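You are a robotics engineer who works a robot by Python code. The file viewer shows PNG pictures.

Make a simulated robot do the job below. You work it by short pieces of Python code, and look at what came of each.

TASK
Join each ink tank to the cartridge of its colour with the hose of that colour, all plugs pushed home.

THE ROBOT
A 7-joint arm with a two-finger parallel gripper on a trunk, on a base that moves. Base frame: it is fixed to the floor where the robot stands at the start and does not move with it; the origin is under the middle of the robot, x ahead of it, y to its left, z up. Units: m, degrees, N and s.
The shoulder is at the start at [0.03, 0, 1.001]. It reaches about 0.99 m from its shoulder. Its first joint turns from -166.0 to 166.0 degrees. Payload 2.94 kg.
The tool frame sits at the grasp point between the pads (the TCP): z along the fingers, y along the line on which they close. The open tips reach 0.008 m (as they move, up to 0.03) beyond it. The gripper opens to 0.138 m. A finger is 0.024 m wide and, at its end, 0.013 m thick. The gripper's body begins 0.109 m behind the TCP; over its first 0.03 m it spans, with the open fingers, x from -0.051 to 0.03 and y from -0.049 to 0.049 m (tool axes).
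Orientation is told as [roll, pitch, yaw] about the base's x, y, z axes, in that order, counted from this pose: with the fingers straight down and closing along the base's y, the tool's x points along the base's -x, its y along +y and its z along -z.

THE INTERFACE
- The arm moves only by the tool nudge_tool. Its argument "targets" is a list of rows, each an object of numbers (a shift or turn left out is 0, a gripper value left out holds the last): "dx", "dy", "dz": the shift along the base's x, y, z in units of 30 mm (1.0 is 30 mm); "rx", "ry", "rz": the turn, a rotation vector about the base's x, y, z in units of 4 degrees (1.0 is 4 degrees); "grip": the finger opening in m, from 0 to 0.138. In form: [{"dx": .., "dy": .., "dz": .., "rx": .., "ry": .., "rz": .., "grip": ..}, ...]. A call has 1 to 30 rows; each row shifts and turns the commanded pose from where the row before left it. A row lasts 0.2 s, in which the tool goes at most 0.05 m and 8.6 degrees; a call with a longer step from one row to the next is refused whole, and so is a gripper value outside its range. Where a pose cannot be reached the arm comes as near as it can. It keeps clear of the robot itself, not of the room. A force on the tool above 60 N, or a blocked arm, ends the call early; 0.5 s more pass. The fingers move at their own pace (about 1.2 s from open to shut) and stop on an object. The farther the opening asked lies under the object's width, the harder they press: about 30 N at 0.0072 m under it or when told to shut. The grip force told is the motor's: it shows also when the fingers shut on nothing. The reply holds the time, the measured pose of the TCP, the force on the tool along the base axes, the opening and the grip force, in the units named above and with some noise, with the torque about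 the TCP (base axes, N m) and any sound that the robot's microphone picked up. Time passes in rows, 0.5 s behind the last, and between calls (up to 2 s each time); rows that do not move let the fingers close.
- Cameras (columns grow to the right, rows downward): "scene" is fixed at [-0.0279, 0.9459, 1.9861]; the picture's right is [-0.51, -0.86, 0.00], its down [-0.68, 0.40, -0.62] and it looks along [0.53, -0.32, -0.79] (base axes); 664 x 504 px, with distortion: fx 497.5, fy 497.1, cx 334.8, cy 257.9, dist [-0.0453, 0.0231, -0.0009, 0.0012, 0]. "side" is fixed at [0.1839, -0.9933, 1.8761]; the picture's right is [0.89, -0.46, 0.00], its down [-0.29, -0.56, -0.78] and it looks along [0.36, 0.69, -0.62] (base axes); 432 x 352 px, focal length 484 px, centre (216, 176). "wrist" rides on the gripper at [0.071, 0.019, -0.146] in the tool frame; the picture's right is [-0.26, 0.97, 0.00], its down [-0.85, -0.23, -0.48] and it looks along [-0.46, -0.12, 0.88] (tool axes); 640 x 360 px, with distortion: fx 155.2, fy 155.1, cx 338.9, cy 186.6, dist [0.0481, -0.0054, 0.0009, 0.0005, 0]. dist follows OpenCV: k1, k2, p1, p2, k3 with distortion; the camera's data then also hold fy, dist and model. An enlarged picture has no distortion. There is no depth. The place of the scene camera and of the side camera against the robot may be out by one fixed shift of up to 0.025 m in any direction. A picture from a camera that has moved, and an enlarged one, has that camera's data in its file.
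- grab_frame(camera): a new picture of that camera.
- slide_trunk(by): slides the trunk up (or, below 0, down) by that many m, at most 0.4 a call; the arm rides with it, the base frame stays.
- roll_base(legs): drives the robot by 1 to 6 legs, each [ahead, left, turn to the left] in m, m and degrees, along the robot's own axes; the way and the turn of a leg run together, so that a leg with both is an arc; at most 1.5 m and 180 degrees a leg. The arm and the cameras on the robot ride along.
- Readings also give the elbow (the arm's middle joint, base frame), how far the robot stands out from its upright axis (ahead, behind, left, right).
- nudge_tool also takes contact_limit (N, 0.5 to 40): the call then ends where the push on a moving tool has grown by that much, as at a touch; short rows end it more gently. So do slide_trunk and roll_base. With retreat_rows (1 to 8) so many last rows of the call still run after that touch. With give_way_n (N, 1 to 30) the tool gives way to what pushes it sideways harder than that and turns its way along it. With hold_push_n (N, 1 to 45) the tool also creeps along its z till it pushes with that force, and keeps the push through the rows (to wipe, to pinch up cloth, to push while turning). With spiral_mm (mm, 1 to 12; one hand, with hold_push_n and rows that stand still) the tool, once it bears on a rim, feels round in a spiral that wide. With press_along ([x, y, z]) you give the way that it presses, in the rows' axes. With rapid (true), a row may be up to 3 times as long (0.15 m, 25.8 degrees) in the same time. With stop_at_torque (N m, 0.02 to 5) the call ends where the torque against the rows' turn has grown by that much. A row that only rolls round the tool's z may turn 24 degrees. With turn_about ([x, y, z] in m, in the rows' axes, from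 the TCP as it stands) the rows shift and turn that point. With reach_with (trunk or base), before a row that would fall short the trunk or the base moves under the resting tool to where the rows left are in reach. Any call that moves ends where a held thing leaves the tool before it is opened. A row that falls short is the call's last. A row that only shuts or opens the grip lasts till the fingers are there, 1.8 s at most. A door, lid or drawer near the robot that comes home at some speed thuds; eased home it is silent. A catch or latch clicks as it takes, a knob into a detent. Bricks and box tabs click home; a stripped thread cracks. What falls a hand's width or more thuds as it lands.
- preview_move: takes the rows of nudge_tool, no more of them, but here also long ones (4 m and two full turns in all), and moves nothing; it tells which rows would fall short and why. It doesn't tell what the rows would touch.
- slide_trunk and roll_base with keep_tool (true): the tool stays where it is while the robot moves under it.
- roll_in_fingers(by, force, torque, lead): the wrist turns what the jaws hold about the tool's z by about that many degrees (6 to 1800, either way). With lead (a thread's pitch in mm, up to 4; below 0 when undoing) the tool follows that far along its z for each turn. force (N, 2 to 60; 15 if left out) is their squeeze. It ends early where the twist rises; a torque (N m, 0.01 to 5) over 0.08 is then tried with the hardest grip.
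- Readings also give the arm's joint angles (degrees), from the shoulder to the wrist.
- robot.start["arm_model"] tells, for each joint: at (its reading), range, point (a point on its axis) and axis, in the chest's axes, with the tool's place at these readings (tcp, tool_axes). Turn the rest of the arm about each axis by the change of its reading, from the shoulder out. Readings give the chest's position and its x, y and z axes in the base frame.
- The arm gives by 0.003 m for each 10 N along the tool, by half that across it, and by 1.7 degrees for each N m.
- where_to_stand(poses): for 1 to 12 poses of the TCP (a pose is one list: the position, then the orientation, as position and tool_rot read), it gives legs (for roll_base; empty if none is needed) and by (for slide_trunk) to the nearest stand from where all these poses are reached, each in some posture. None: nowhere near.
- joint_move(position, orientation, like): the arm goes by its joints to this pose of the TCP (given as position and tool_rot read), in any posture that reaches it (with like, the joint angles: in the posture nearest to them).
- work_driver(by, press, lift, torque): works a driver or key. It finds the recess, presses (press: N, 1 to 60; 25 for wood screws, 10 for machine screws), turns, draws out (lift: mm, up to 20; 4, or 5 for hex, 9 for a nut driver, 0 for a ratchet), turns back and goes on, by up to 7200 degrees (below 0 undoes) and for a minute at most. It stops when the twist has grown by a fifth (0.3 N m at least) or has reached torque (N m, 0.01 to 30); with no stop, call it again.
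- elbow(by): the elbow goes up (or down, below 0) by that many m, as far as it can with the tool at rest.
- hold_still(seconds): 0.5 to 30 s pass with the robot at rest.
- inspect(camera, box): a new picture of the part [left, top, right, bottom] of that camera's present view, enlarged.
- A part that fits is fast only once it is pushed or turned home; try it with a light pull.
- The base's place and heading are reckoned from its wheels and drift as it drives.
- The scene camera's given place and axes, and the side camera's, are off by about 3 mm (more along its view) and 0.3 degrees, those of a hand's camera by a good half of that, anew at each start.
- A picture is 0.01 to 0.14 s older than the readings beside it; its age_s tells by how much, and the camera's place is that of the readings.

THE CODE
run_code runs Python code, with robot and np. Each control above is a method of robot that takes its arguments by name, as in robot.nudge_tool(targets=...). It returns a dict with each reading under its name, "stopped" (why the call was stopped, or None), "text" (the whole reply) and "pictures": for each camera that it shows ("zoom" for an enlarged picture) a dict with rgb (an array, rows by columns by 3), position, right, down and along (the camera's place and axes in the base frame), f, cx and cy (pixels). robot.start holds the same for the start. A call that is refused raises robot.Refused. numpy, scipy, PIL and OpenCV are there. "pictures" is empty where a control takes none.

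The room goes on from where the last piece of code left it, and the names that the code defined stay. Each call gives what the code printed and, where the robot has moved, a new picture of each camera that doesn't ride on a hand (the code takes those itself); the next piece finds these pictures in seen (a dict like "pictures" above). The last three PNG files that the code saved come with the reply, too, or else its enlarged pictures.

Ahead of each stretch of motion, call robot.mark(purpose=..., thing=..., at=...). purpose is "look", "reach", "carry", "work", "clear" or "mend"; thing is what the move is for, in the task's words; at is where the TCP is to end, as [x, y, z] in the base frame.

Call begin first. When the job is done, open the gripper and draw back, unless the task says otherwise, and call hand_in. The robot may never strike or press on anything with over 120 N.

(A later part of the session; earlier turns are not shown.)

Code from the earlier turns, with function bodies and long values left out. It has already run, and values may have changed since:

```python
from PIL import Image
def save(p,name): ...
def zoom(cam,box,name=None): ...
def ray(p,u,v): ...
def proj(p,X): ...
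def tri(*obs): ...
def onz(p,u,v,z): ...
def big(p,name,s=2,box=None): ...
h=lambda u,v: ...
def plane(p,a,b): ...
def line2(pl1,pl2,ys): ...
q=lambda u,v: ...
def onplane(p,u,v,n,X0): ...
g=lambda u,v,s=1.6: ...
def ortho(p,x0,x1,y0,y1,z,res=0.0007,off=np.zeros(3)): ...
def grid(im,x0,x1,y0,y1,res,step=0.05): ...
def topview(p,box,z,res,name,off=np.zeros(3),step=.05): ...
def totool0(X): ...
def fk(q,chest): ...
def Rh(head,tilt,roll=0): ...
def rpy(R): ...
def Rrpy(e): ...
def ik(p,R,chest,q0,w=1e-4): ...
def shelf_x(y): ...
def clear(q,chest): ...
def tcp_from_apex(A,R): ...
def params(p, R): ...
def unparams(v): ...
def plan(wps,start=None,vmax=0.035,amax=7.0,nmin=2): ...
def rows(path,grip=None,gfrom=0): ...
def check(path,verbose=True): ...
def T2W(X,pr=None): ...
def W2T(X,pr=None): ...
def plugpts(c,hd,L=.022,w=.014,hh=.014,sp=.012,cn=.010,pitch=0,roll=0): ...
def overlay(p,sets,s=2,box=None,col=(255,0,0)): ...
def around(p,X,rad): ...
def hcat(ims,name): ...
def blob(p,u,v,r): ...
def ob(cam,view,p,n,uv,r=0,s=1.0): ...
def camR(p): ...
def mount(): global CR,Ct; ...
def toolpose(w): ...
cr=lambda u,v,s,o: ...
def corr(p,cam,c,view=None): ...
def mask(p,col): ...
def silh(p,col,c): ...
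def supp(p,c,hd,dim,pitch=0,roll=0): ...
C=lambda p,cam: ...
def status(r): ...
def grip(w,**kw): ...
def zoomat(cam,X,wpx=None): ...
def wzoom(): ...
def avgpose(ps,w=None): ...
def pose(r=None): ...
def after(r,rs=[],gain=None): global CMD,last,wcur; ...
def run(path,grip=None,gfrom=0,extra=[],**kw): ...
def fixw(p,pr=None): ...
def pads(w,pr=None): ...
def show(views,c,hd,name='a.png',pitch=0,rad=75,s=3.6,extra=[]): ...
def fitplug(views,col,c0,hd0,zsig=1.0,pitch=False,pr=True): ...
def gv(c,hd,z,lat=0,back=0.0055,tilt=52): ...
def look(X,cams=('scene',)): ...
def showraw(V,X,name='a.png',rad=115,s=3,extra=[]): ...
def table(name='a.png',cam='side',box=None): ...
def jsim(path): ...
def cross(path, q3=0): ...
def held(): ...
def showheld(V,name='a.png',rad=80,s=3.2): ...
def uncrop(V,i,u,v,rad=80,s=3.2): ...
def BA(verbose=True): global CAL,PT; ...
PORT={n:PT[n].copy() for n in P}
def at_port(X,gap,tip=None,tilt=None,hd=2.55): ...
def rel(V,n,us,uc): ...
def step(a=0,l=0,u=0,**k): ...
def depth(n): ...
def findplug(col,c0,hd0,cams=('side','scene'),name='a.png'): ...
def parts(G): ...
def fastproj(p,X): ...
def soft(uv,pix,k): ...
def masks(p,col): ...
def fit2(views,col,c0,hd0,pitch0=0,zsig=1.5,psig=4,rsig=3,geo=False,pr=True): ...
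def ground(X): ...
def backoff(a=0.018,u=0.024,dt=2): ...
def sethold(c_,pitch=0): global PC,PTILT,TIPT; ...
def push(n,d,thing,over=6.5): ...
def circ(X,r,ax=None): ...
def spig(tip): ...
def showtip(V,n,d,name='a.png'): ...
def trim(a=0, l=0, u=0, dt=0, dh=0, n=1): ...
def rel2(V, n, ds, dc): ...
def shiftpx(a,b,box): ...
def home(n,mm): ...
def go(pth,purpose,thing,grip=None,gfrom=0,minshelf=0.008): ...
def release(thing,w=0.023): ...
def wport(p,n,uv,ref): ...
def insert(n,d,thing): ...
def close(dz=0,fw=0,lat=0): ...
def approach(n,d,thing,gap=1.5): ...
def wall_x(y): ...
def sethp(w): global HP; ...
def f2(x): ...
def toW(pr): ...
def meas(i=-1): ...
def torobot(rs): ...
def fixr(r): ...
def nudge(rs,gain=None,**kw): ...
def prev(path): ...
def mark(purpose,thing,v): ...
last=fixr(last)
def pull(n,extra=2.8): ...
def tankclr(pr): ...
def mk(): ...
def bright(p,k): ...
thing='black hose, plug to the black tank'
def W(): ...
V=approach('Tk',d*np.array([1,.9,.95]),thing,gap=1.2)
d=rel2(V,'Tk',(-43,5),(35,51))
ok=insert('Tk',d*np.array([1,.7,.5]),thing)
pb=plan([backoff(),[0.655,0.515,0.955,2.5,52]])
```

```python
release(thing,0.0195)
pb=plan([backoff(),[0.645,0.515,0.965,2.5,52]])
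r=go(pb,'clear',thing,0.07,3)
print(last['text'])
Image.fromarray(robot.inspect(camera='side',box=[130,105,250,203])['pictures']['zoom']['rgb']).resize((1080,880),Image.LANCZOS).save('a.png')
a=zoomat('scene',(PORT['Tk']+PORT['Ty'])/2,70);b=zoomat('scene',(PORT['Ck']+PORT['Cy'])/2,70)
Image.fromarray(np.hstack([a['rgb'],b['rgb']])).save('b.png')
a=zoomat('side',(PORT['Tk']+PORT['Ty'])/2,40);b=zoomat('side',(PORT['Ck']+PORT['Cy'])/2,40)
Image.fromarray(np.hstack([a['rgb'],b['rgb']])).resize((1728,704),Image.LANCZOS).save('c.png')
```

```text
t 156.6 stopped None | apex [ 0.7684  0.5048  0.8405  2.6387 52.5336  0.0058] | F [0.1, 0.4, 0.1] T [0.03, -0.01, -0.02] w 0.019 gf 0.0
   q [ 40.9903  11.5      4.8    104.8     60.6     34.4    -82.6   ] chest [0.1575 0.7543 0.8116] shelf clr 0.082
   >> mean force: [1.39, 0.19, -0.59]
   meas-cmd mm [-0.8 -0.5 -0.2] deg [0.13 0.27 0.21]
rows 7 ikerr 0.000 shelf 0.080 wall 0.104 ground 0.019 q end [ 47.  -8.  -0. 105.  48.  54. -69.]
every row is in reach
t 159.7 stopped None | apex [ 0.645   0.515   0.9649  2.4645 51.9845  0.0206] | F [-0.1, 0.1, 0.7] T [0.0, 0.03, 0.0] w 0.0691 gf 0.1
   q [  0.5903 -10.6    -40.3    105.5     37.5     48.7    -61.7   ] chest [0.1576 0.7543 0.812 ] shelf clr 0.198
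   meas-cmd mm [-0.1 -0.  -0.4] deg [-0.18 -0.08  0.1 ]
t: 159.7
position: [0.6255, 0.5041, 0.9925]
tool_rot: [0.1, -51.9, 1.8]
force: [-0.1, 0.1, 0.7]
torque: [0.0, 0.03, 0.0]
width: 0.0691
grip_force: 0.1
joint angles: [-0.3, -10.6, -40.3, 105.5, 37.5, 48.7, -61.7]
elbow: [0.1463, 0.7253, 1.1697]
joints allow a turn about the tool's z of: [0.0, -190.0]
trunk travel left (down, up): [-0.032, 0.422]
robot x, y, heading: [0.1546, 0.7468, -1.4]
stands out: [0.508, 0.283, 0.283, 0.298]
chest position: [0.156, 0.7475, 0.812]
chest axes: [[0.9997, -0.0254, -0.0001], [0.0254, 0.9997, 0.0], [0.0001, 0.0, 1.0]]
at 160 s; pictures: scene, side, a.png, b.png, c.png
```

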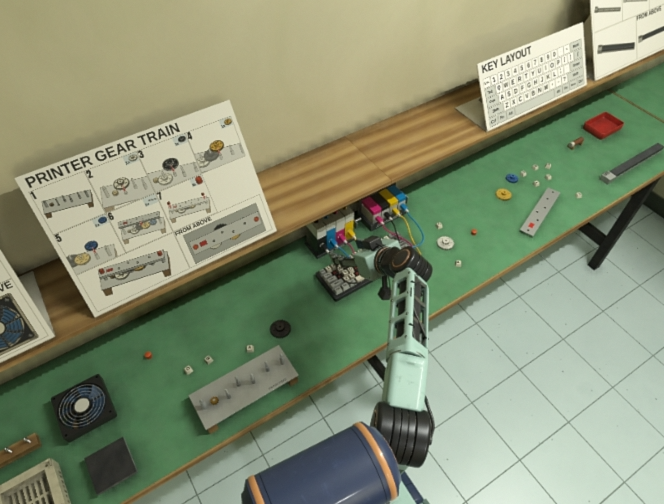

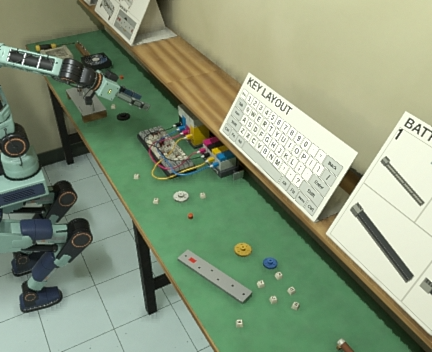

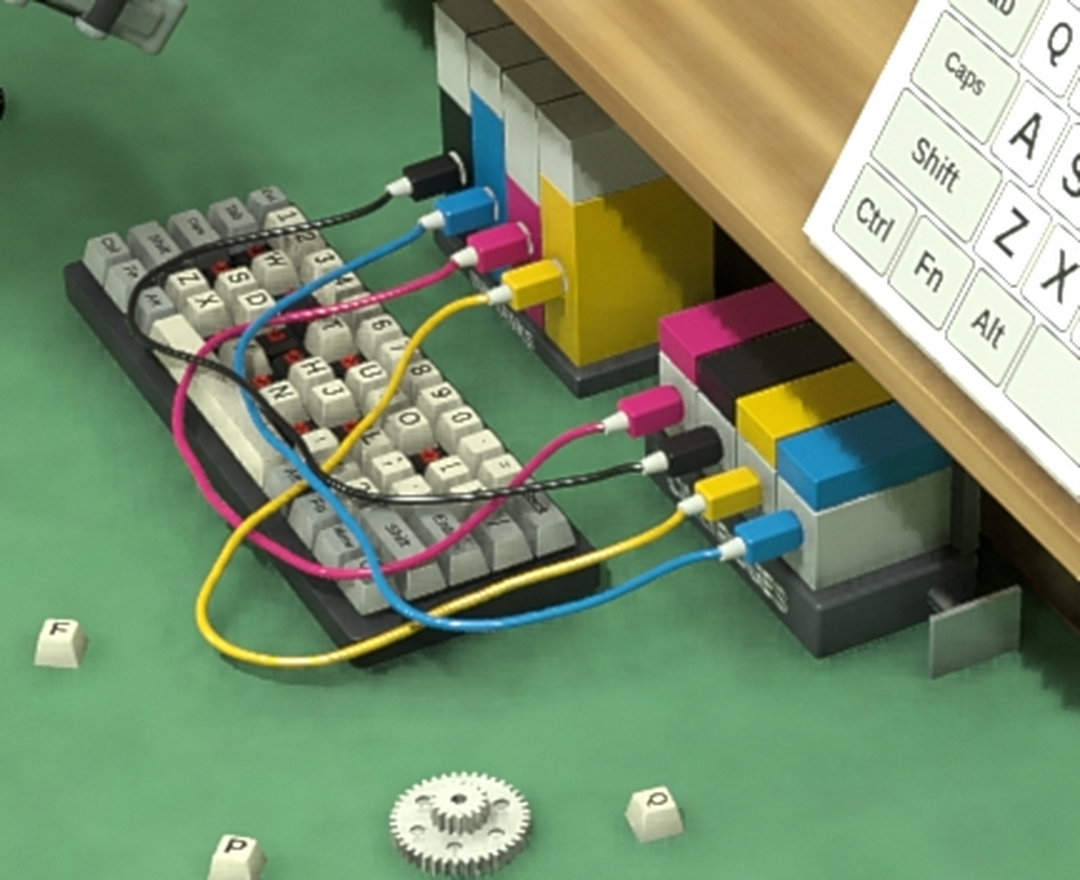

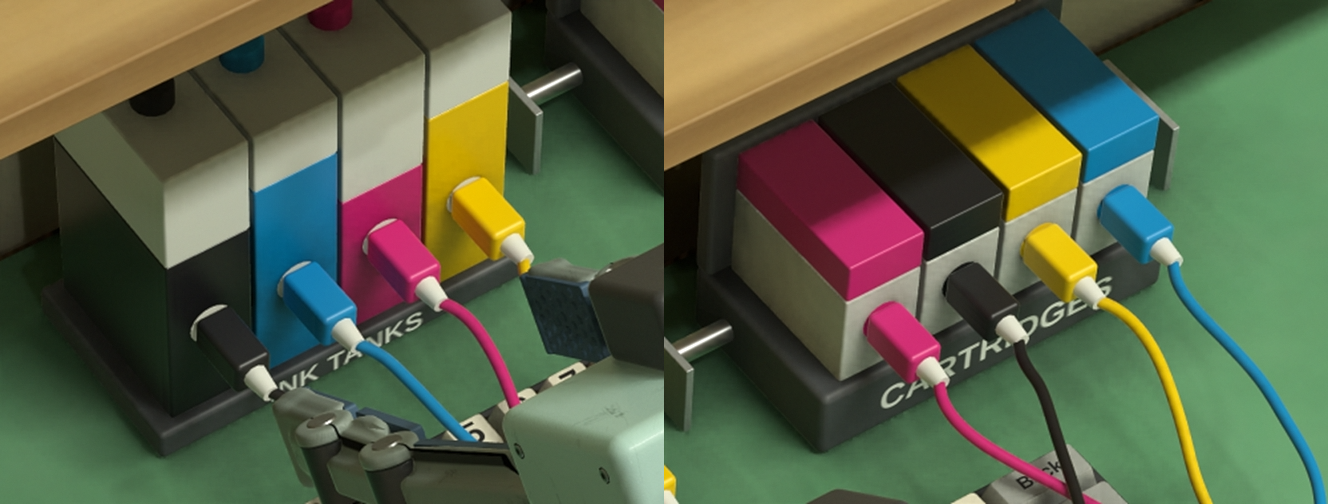

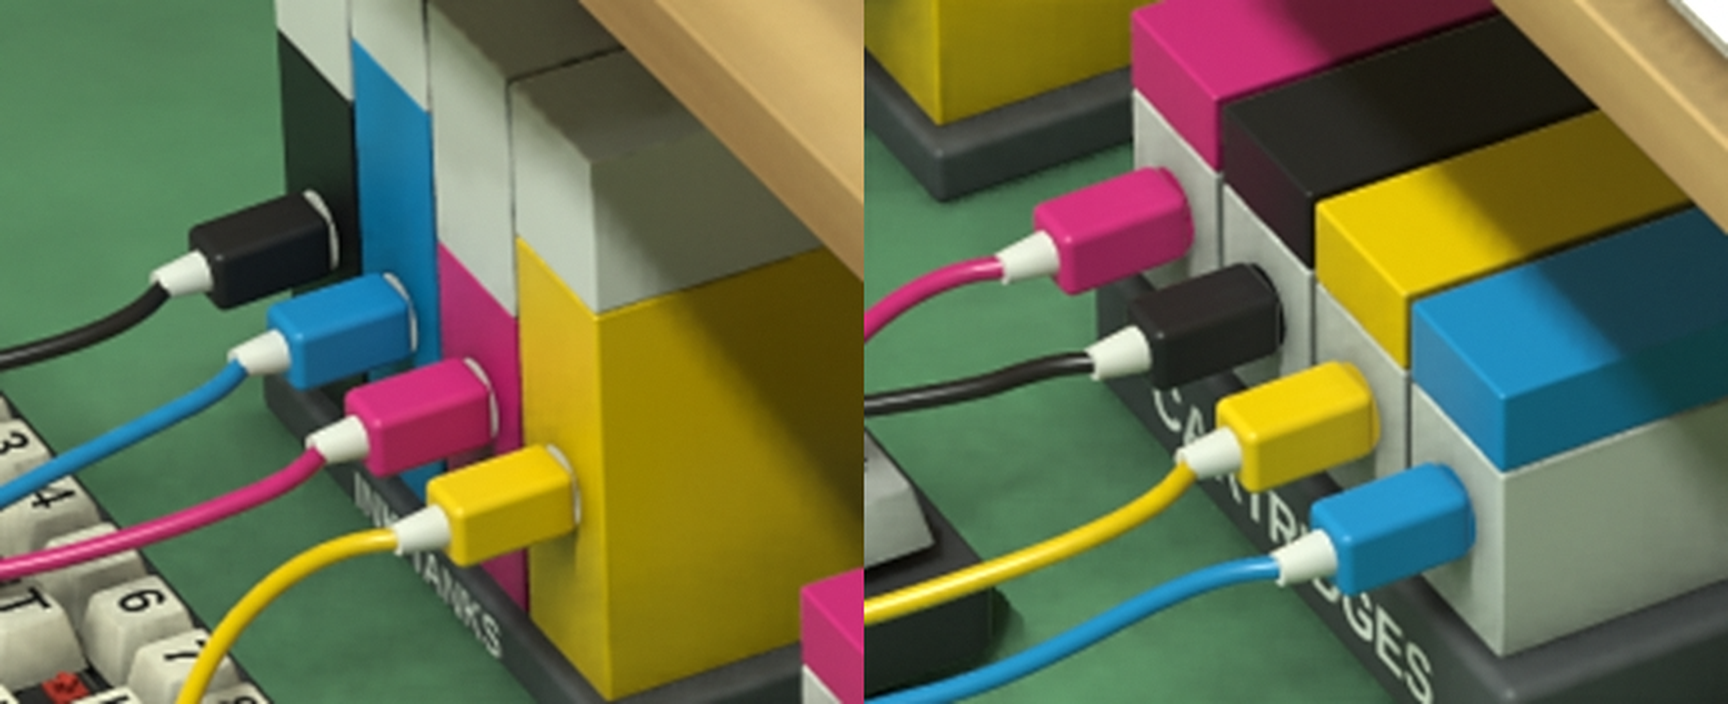

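```python
s0=robot.start['pictures']['scene']['rgb'];s1=robot.grab_frame(camera='scene')['pictures']['scene']['rgb']
Image.fromarray(np.hstack([s0,s1])).resize((1992,756),Image.LANCZOS).save('a.png')
s0=robot.start['pictures']['side']['rgb'];s1=robot.grab_frame(camera='side')['pictures']['side']['rgb']
Image.fromarray(np.hstack([s0,s1])).resize((1728,704),Image.LANCZOS).save('b.png')
```

```text
at 160 s; pictures: a.png, b.png
```

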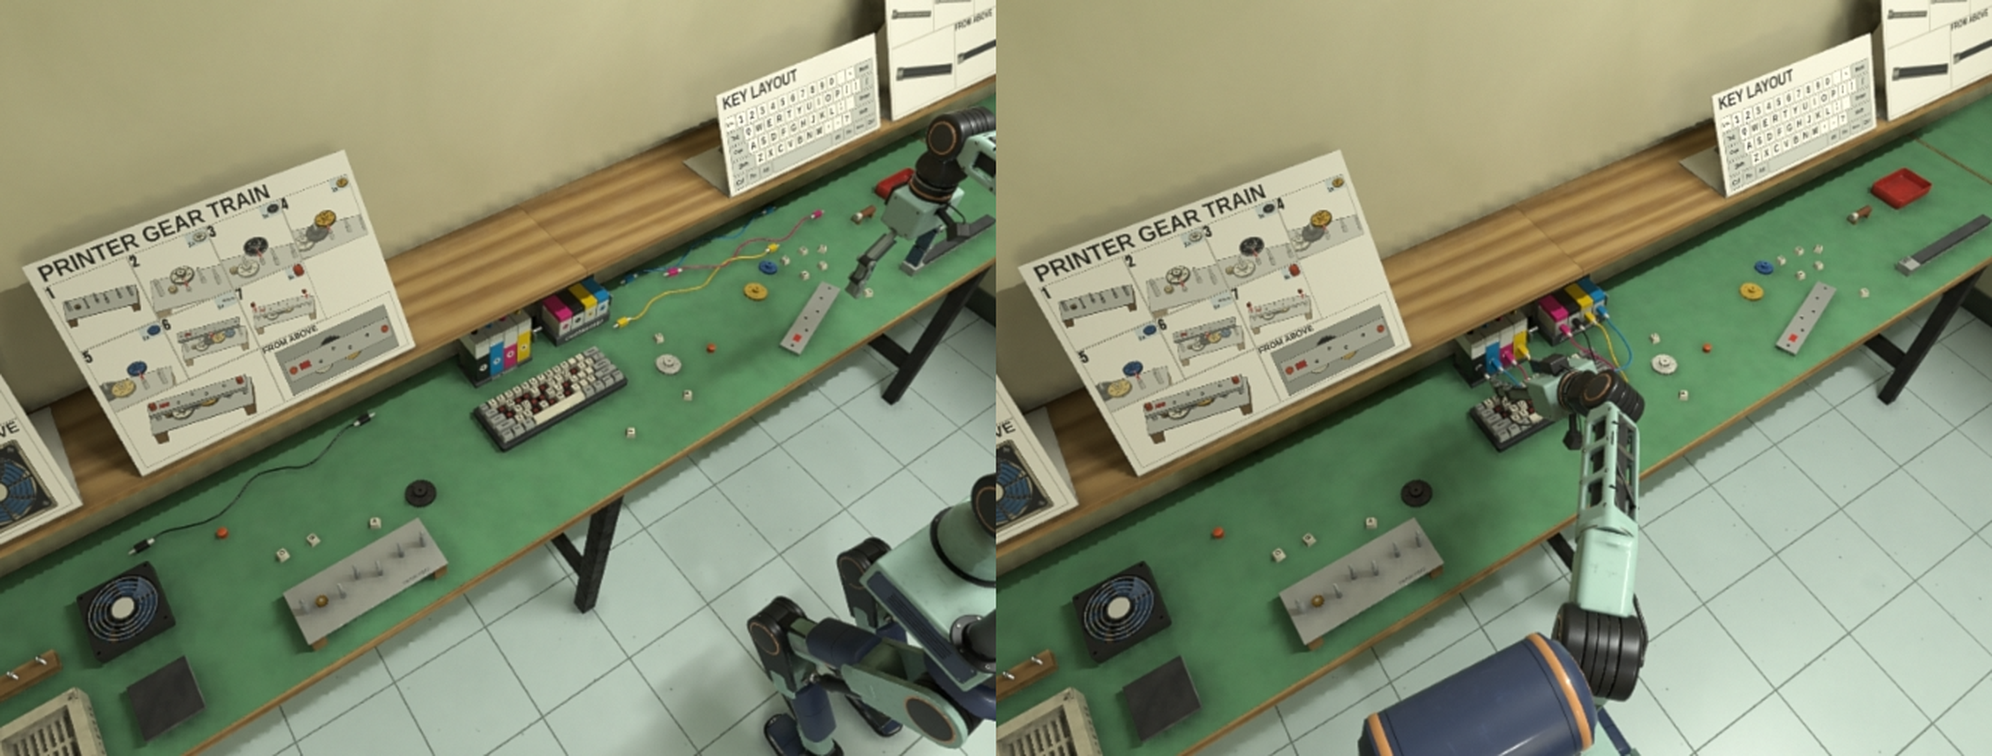

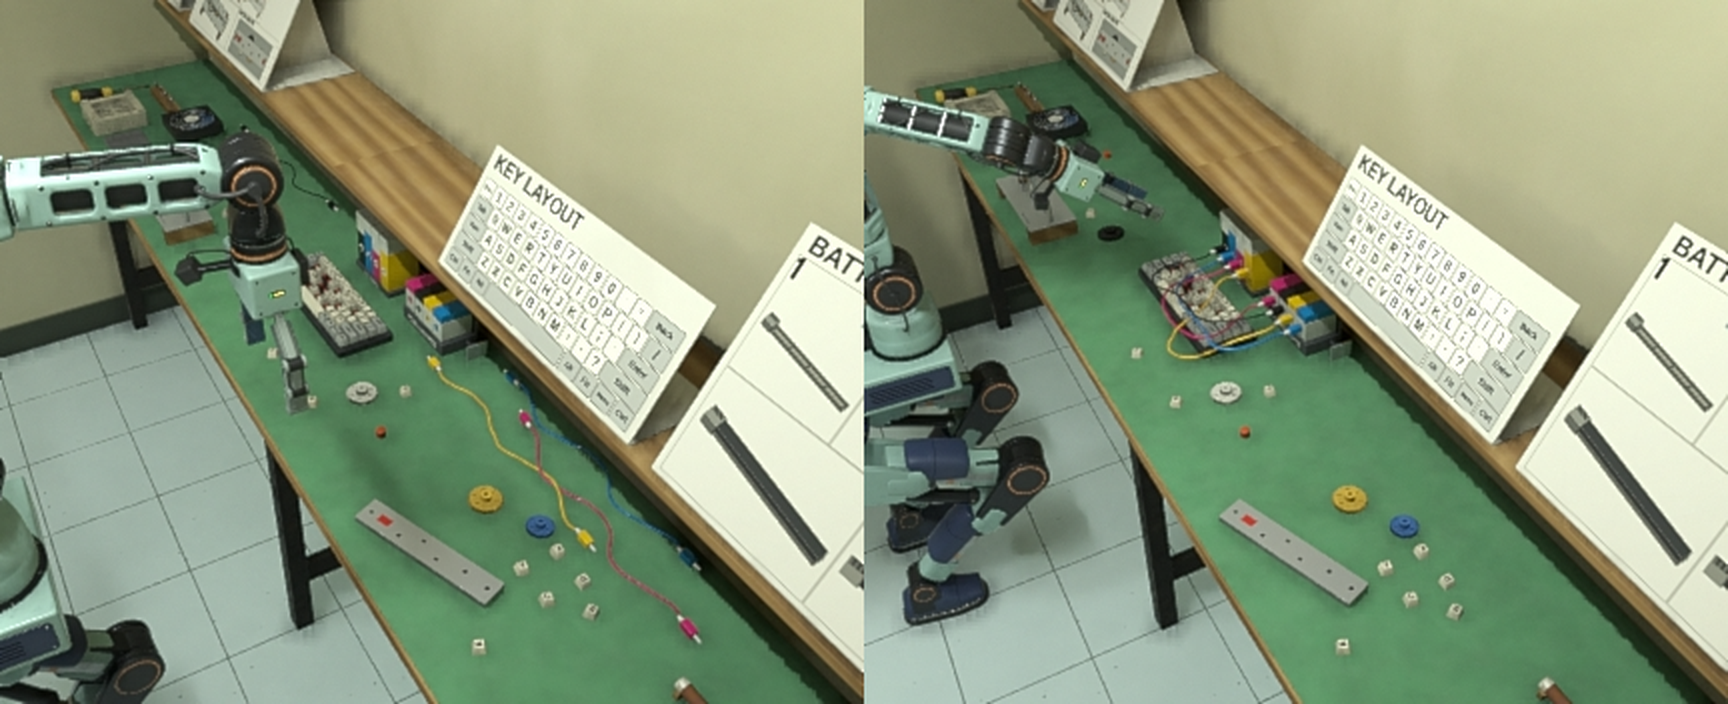

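Request:
hand_in()

```text
Handed in.
```

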